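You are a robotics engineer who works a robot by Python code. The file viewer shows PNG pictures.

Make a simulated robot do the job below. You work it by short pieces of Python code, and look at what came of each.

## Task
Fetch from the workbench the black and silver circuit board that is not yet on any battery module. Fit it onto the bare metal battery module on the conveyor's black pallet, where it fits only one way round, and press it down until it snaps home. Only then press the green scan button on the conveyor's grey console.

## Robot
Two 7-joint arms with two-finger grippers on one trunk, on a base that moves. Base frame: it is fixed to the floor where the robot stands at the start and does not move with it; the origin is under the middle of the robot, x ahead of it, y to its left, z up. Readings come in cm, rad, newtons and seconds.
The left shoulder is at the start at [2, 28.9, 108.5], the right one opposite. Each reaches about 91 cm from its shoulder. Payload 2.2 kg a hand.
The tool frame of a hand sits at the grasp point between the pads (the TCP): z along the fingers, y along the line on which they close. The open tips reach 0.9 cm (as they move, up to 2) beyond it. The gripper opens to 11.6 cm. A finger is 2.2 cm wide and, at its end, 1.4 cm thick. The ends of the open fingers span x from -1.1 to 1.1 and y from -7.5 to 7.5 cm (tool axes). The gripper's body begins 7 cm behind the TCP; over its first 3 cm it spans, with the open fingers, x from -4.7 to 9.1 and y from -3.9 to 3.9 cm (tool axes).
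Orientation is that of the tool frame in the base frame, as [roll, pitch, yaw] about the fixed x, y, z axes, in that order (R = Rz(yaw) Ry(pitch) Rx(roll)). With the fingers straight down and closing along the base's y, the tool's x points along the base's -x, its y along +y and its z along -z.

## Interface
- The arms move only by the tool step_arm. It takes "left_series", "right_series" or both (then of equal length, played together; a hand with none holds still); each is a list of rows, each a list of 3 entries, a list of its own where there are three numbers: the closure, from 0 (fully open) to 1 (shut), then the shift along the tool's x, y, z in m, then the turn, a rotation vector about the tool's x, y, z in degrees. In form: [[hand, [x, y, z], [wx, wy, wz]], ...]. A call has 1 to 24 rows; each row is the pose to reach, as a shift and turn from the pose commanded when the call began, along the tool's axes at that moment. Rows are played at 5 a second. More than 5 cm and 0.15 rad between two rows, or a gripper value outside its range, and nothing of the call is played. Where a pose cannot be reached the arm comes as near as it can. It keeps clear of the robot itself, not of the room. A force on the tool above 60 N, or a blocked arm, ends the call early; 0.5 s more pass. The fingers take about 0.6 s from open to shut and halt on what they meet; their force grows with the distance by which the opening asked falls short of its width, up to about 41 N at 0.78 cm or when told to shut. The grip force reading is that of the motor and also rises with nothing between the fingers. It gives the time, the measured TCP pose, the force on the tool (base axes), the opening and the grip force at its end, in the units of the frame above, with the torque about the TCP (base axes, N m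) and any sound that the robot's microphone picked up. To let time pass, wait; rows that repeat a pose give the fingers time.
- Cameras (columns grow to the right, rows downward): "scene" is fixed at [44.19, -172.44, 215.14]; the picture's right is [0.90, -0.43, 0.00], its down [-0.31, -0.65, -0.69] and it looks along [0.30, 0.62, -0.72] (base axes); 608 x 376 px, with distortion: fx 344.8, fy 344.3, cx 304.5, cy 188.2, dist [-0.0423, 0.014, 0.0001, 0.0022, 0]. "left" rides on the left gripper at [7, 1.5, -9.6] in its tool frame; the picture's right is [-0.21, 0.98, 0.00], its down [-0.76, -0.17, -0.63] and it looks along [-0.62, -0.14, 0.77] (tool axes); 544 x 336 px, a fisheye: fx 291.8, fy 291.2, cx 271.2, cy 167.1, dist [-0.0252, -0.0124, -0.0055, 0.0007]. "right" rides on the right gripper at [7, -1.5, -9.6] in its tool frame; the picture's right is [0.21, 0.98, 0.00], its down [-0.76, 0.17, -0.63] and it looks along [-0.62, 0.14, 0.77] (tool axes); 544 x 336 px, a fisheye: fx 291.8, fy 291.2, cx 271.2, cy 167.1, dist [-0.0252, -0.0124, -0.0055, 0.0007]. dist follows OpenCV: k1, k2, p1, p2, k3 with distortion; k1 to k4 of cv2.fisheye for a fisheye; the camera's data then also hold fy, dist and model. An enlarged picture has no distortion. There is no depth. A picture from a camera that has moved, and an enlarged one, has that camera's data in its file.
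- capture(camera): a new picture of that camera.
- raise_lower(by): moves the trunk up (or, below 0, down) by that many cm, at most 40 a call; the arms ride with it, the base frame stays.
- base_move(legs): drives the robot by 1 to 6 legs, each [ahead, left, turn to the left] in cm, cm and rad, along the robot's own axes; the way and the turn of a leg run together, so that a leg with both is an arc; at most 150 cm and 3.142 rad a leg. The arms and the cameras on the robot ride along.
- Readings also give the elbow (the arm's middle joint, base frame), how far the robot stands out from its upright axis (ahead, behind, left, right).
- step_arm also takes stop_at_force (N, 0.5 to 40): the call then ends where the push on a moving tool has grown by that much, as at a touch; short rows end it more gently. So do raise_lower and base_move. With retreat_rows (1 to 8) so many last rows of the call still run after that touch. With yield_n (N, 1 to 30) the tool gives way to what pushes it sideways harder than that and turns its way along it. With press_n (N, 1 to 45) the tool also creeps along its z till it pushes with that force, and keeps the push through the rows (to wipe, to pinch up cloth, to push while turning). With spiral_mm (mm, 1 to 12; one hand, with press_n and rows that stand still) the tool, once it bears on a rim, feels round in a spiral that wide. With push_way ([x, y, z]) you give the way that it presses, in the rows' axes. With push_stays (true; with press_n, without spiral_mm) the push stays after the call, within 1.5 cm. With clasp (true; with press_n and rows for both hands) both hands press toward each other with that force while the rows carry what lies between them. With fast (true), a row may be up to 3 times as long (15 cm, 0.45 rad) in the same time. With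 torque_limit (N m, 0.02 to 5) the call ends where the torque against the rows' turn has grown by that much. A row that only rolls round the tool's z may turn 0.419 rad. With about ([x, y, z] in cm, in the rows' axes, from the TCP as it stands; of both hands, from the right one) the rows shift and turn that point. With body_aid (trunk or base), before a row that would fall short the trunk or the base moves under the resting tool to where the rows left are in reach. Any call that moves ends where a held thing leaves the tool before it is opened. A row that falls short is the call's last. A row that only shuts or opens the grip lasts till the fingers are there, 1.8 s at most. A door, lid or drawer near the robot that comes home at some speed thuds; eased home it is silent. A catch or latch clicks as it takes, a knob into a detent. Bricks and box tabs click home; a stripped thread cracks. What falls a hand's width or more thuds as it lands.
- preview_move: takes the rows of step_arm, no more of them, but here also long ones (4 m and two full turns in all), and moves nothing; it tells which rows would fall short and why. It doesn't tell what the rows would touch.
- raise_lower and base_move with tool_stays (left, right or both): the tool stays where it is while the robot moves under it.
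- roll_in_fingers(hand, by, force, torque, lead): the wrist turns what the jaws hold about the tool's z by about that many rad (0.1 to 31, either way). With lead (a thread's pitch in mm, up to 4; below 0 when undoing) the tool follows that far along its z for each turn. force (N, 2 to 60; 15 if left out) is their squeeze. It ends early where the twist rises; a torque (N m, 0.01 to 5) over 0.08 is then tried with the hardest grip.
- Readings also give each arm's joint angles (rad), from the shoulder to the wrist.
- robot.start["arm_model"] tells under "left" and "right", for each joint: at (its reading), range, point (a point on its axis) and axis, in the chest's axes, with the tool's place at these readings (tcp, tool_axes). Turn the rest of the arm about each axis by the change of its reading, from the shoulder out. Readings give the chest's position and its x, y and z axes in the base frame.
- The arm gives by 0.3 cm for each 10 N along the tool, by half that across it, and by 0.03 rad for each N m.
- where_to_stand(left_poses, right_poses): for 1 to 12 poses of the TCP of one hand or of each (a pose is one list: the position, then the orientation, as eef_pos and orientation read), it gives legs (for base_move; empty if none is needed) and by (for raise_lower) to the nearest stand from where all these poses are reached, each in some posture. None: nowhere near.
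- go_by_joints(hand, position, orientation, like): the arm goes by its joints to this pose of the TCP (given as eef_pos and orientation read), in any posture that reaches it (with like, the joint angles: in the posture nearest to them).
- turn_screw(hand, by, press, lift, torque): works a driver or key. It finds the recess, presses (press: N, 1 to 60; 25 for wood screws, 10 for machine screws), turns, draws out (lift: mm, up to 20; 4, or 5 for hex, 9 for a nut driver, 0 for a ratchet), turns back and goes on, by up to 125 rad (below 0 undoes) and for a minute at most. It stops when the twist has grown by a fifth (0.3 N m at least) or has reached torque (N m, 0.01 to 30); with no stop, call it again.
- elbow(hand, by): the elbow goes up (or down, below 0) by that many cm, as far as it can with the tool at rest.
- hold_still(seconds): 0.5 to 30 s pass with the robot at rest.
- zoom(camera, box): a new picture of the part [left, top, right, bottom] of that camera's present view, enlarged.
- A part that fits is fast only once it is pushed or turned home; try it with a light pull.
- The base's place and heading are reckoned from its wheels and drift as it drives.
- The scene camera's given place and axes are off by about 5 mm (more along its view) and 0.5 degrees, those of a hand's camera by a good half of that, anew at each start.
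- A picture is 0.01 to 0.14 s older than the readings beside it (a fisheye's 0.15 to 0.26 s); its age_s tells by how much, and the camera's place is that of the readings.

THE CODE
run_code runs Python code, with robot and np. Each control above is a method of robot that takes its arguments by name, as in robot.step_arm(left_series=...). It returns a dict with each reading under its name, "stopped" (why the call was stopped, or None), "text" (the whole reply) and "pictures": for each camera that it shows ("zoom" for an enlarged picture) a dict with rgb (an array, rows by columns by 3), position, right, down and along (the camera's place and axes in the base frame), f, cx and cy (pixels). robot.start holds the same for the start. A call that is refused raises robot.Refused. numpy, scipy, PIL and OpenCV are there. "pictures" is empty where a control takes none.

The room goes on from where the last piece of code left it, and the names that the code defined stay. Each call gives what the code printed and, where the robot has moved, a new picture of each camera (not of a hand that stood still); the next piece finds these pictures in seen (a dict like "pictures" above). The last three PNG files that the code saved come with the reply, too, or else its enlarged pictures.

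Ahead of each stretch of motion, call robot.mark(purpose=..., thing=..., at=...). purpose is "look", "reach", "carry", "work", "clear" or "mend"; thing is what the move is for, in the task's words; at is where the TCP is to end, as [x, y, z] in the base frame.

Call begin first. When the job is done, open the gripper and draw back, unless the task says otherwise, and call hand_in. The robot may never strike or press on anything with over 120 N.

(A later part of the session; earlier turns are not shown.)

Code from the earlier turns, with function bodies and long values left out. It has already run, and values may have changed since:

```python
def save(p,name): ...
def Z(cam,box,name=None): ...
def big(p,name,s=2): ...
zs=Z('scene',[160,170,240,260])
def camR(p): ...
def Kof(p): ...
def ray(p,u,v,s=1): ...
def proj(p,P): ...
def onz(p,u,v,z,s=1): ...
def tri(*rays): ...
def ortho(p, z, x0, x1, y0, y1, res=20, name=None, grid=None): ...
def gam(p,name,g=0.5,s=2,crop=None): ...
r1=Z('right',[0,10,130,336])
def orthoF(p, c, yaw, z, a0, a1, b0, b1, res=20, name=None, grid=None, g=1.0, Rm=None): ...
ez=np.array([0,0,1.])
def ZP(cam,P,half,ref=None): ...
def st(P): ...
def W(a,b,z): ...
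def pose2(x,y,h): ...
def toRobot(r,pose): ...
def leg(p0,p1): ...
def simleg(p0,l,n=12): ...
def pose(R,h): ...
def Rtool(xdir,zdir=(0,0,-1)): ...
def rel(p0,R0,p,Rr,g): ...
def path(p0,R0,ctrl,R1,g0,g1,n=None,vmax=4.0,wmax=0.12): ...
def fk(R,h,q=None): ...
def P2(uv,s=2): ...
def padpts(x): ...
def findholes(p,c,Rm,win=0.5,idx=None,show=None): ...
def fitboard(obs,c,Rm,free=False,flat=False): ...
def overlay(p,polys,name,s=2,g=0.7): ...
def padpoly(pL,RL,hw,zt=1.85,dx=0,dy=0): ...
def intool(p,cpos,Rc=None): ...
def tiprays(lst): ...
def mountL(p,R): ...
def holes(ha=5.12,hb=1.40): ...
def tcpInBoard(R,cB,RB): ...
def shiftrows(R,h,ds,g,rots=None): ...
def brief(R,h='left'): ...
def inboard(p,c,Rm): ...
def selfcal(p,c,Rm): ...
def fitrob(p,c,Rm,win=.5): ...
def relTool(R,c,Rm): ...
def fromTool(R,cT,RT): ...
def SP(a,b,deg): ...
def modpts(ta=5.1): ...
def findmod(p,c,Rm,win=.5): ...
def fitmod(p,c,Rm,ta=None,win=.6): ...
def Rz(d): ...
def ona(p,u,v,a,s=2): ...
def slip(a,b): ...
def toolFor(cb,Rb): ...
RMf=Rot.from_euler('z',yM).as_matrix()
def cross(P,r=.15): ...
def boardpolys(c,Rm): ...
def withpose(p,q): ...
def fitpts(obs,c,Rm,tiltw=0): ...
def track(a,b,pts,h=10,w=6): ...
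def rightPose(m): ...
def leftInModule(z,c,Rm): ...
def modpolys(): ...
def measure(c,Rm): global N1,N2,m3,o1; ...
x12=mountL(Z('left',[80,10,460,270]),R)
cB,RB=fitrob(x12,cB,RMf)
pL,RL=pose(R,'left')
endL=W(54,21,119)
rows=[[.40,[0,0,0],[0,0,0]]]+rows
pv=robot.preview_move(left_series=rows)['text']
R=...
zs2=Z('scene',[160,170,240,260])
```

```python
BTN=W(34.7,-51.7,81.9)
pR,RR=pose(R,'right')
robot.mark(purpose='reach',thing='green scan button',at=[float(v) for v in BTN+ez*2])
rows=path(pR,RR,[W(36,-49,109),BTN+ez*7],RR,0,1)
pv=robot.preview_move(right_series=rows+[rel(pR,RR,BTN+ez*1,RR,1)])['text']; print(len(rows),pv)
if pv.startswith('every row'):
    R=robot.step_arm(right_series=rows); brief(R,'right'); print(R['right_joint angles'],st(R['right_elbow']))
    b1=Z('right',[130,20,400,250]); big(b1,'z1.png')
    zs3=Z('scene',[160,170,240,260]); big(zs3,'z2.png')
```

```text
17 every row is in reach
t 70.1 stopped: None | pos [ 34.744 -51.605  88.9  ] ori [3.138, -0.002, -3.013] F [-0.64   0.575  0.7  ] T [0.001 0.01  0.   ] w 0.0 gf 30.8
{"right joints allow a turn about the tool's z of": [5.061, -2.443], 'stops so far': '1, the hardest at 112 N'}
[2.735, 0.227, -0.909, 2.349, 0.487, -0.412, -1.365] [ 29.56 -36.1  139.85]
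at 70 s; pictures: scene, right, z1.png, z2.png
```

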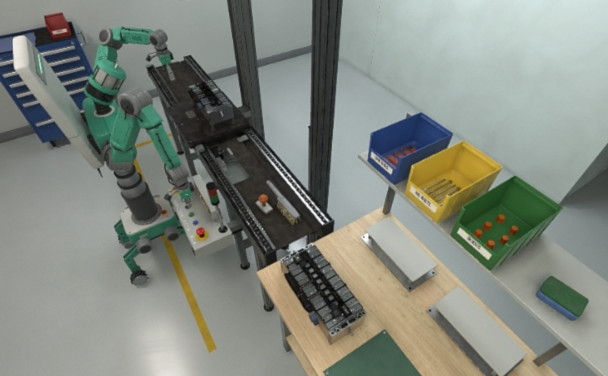

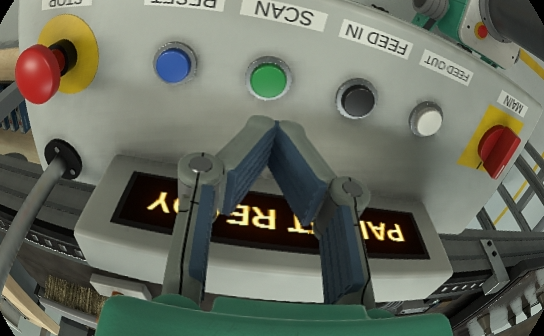

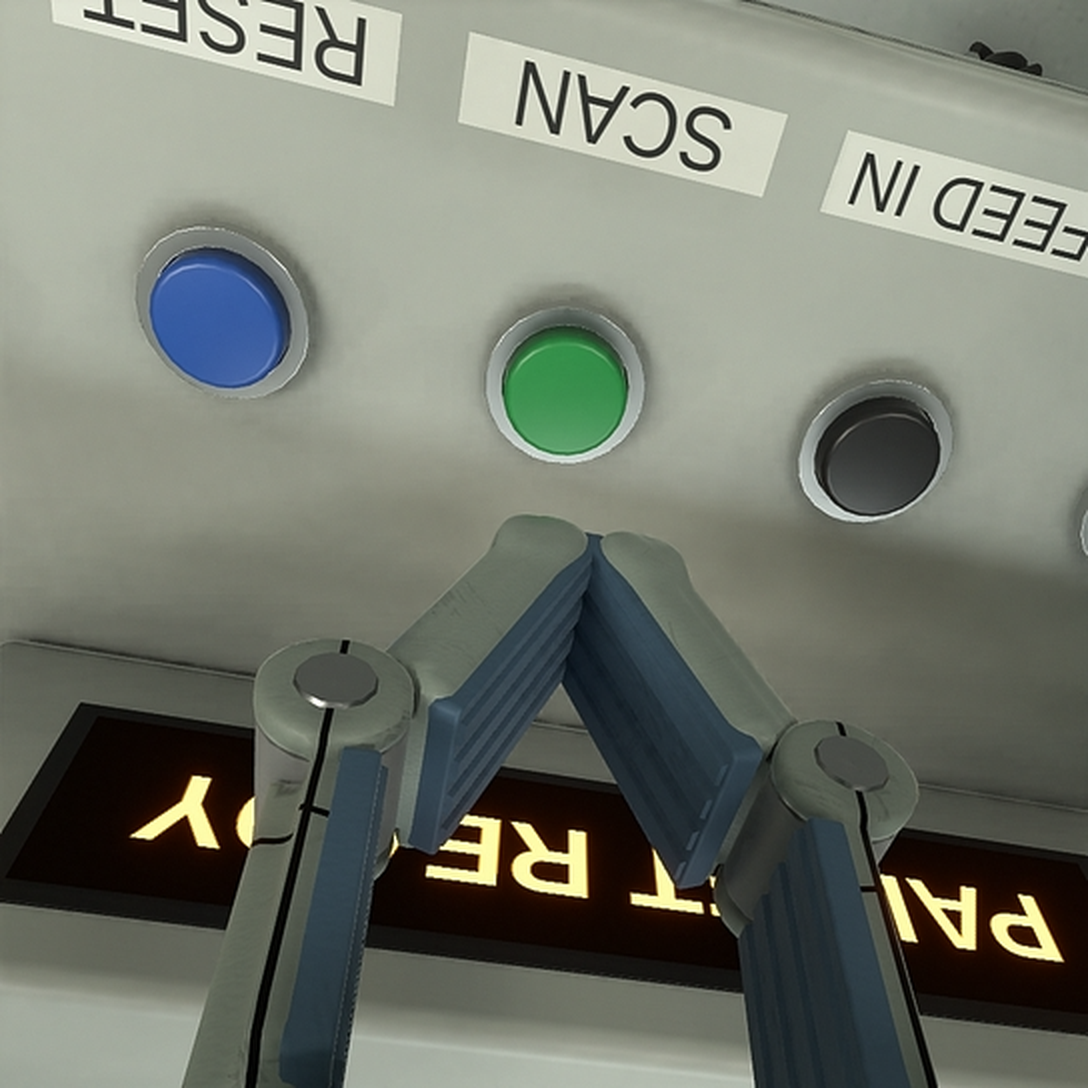

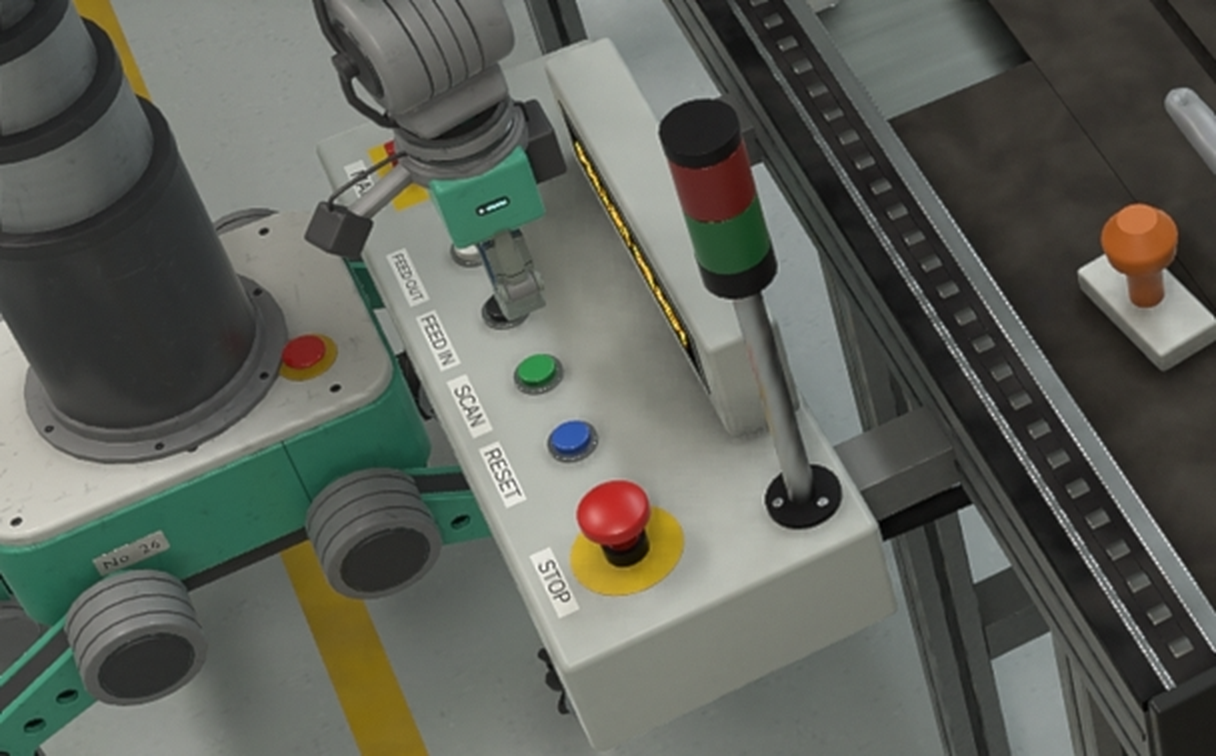

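```python
pR,RR=pose(R,'right'); RcR=RR.inv().as_matrix()@camR(b1); print(RR.inv().apply(b1['position']-pR))
bt=intool(b1,[7,-1.5,-9.6],RcR)
for zt in (6.5,7,7.5):
    P=[onz(bt,u,v,zt,2) for u,v in ((215,322),(565,396),(880,462))]
    print(zt,P[1],np.linalg.norm(P[0]-P[2])/2,np.linalg.norm(onz(bt,503,390,zt,2)-onz(bt,627,402,zt,2)))
for zt in (1.6,1.8,2.0): print('tip',zt,onz(bt,596,533,zt,2),onz(bt,560,684,zt,2))
```

```text
[ 7.152 -1.786 -9.612]
6.5 [ 0.522 -0.247  6.5  ] 5.8571396004600516 2.152778228142015
7 [ 0.321 -0.208  7.   ] 6.039038345815953 2.2196346948545007
7.5 [ 0.12  -0.169  7.5  ] 6.220937091171854 2.286491161566986
tip 1.6 [0.742 0.159 1.6  ] [-1.877  0.213  1.6  ]
tip 1.8 [0.631 0.189 1.8  ] [-2.036  0.244  1.8  ]
tip 2.0 [0.519 0.219 2.   ] [-2.194  0.274  2.   ]
at 70 s; pictures: none, as the robot has not moved
```

```python
robot.mark(purpose='work',thing='green scan button',at=[float(v) for v in pR+RR.apply([.55,-.39,5.6])])
dz=[.5,1,1.5,2,2.5,3,3.5,4,4.4,4.7,4.9,5.1,5.3,5.5,5.7,5.9,6.1,6.3,6.5,6.7]
rows=[[1,[.0055*min(1,d/3),-.0039*min(1,d/3),d/100],[0,0,0]] for d in dz]
R=robot.step_arm(right_series=rows,stop_at_force=12); brief(R,'right')
b2=Z('right',[80,60,470,300]); gam(b2['rgb'][::-1,::-1],'z1.png',1)
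zs3=Z('scene',[160,170,240,260]); big(zs3,'z2.png')
```

```text
t 74.5 stopped: stopped in row 19 (right hand): the force on the tool changed by as much as was asked; the commanded pose now lies on the row's line, as far along as the tool got | pos [ 33.979 -52.143  83.45 ] ori [3.138, -0.002, -3.013] F [-0.121  0.718  5.1  ] T [-0.005  0.041 -0.01 ] w 0.0 gf 34.0
{"right joints allow a turn about the tool's z of": [5.061, -2.967], 'heard': 'click', 'stops so far': '1, the hardest at 112 N', 'stopped in row 19 (right hand)': "the force on the tool changed by as much as was asked; the commanded pose now lies on the row's line, as far along as the tool got"}
at 74 s; pictures: scene, right, z1.png, z2.png
```

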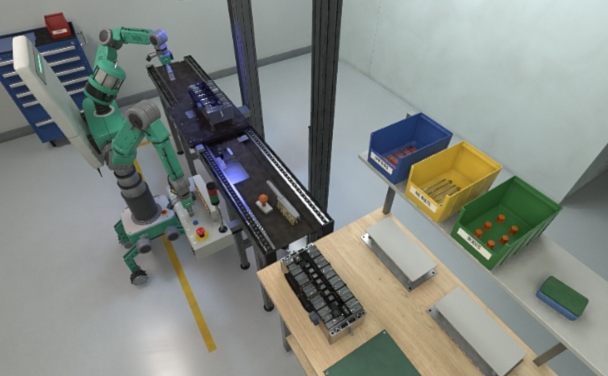

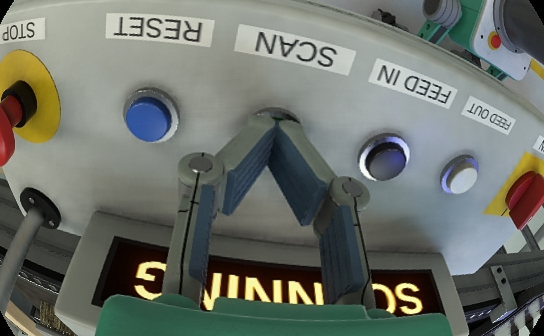

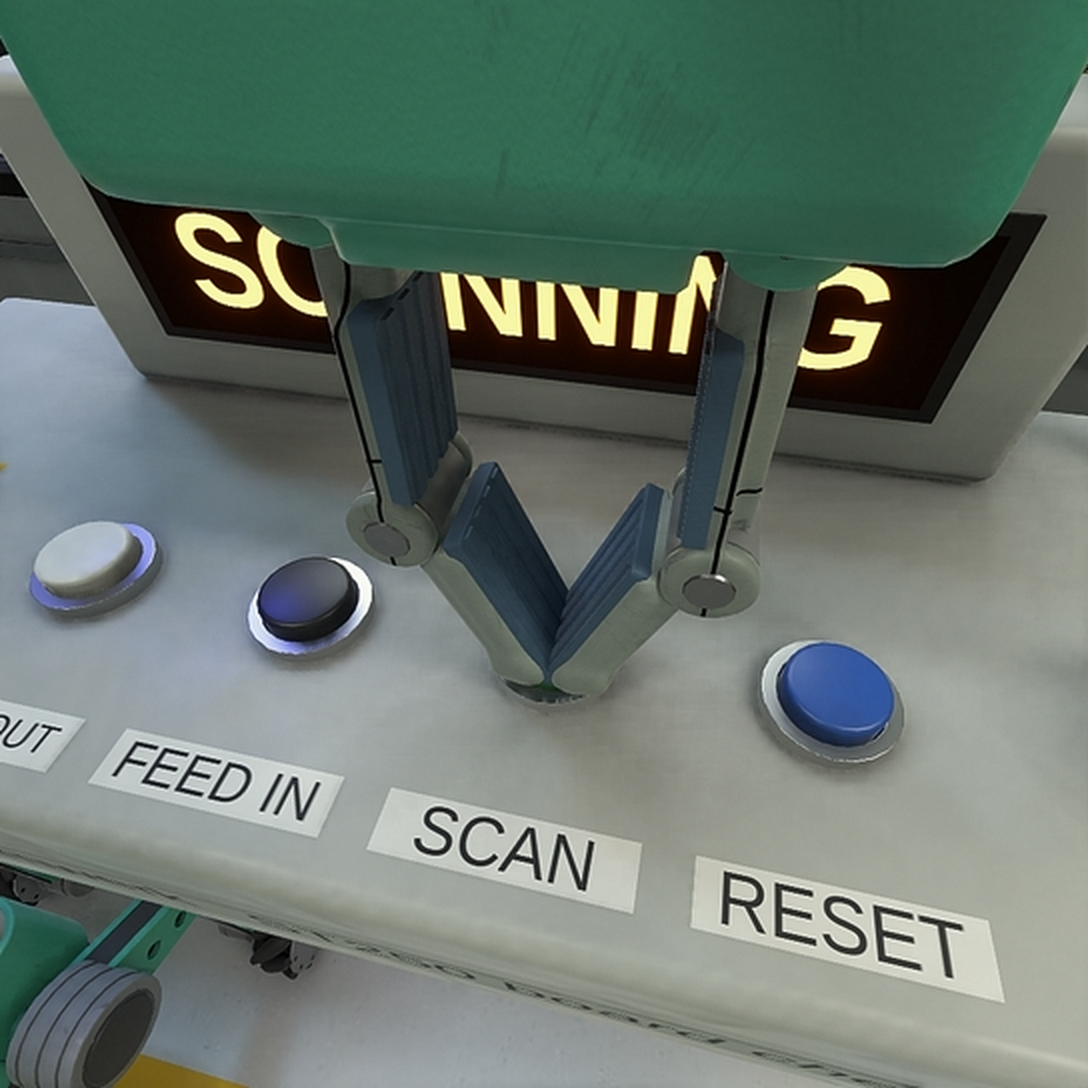

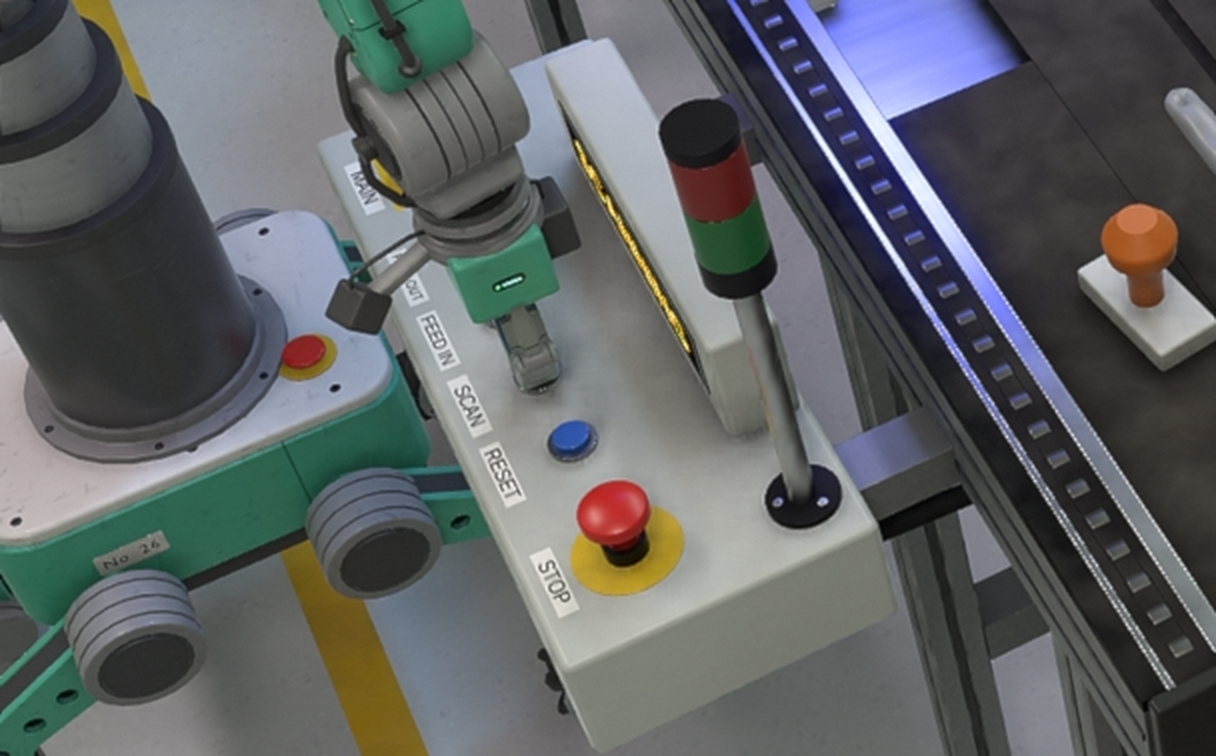

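```python
pR,RR=pose(R,'right'); endR=pR+ez*17
robot.mark(purpose='clear',thing='green scan button',at=[float(v) for v in endR])
rows=path(pR,RR,[endR],RR,1,0,n=8)
for r_,g_ in zip(rows,[1,1,.9,.65,.4,.15,0,0]): r_[0]=g_
R=robot.step_arm(right_series=rows); brief(R,'right')
b2=Z('right',[130,0,420,200]); gam(b2['rgb'][::-1,::-1],'z1.png',1)
zs3=Z('scene',[160,170,240,260]); big(zs3,'z2.png')
```

```text
t 77.1 stopped: None | pos [ 34.047 -51.899 100.34 ] ori [3.139, -0.001, -3.013] F [-0.519 -0.143  0.4  ] T [-0.036  0.034  0.   ] w 11.43 gf 0.1
{"right joints allow a turn about the tool's z of": [5.236, -1.745], 'stops so far': '1, the hardest at 112 N'}
at 77 s; pictures: scene, right, z1.png, z2.png
```

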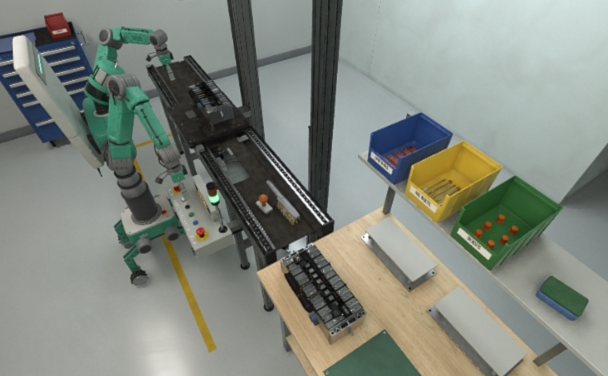

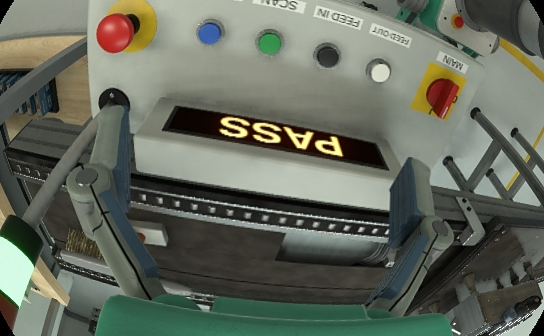

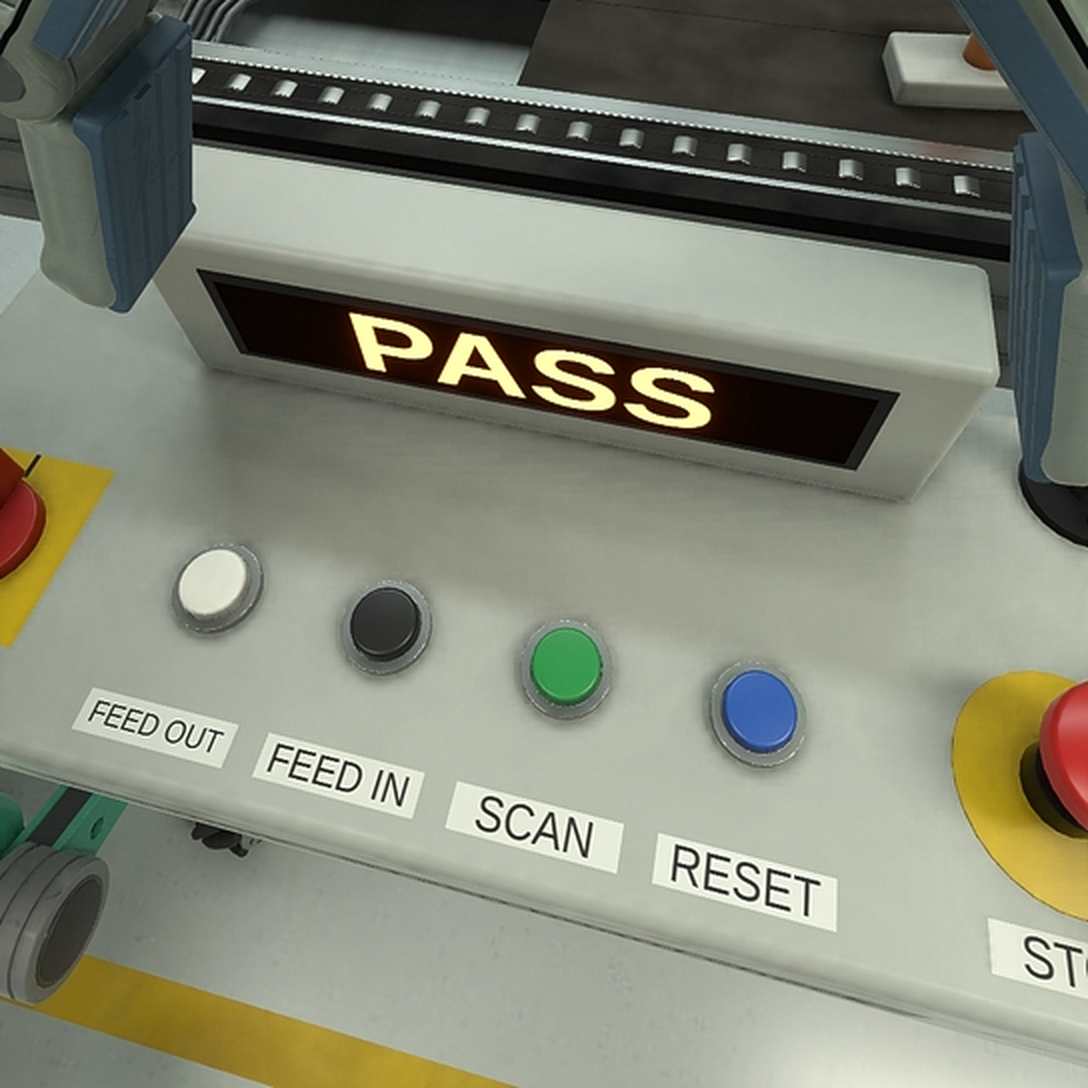

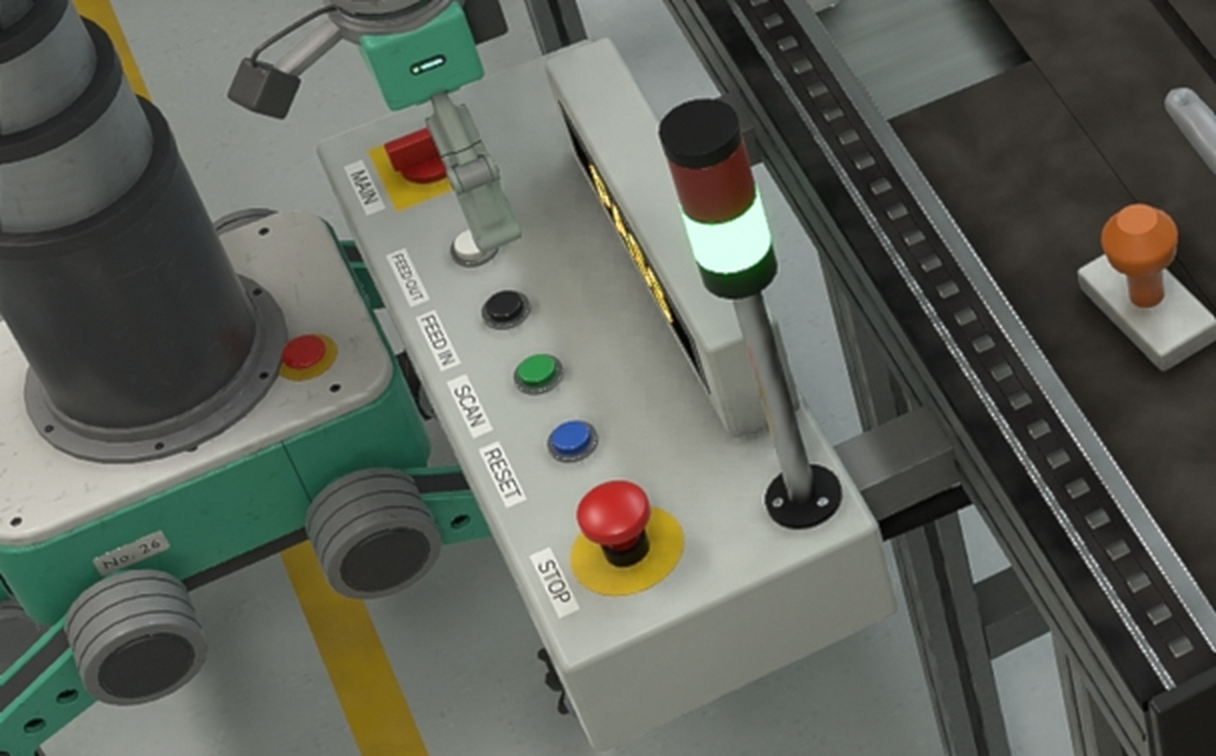

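Request:
hand_in()

```text
Handed in.
```

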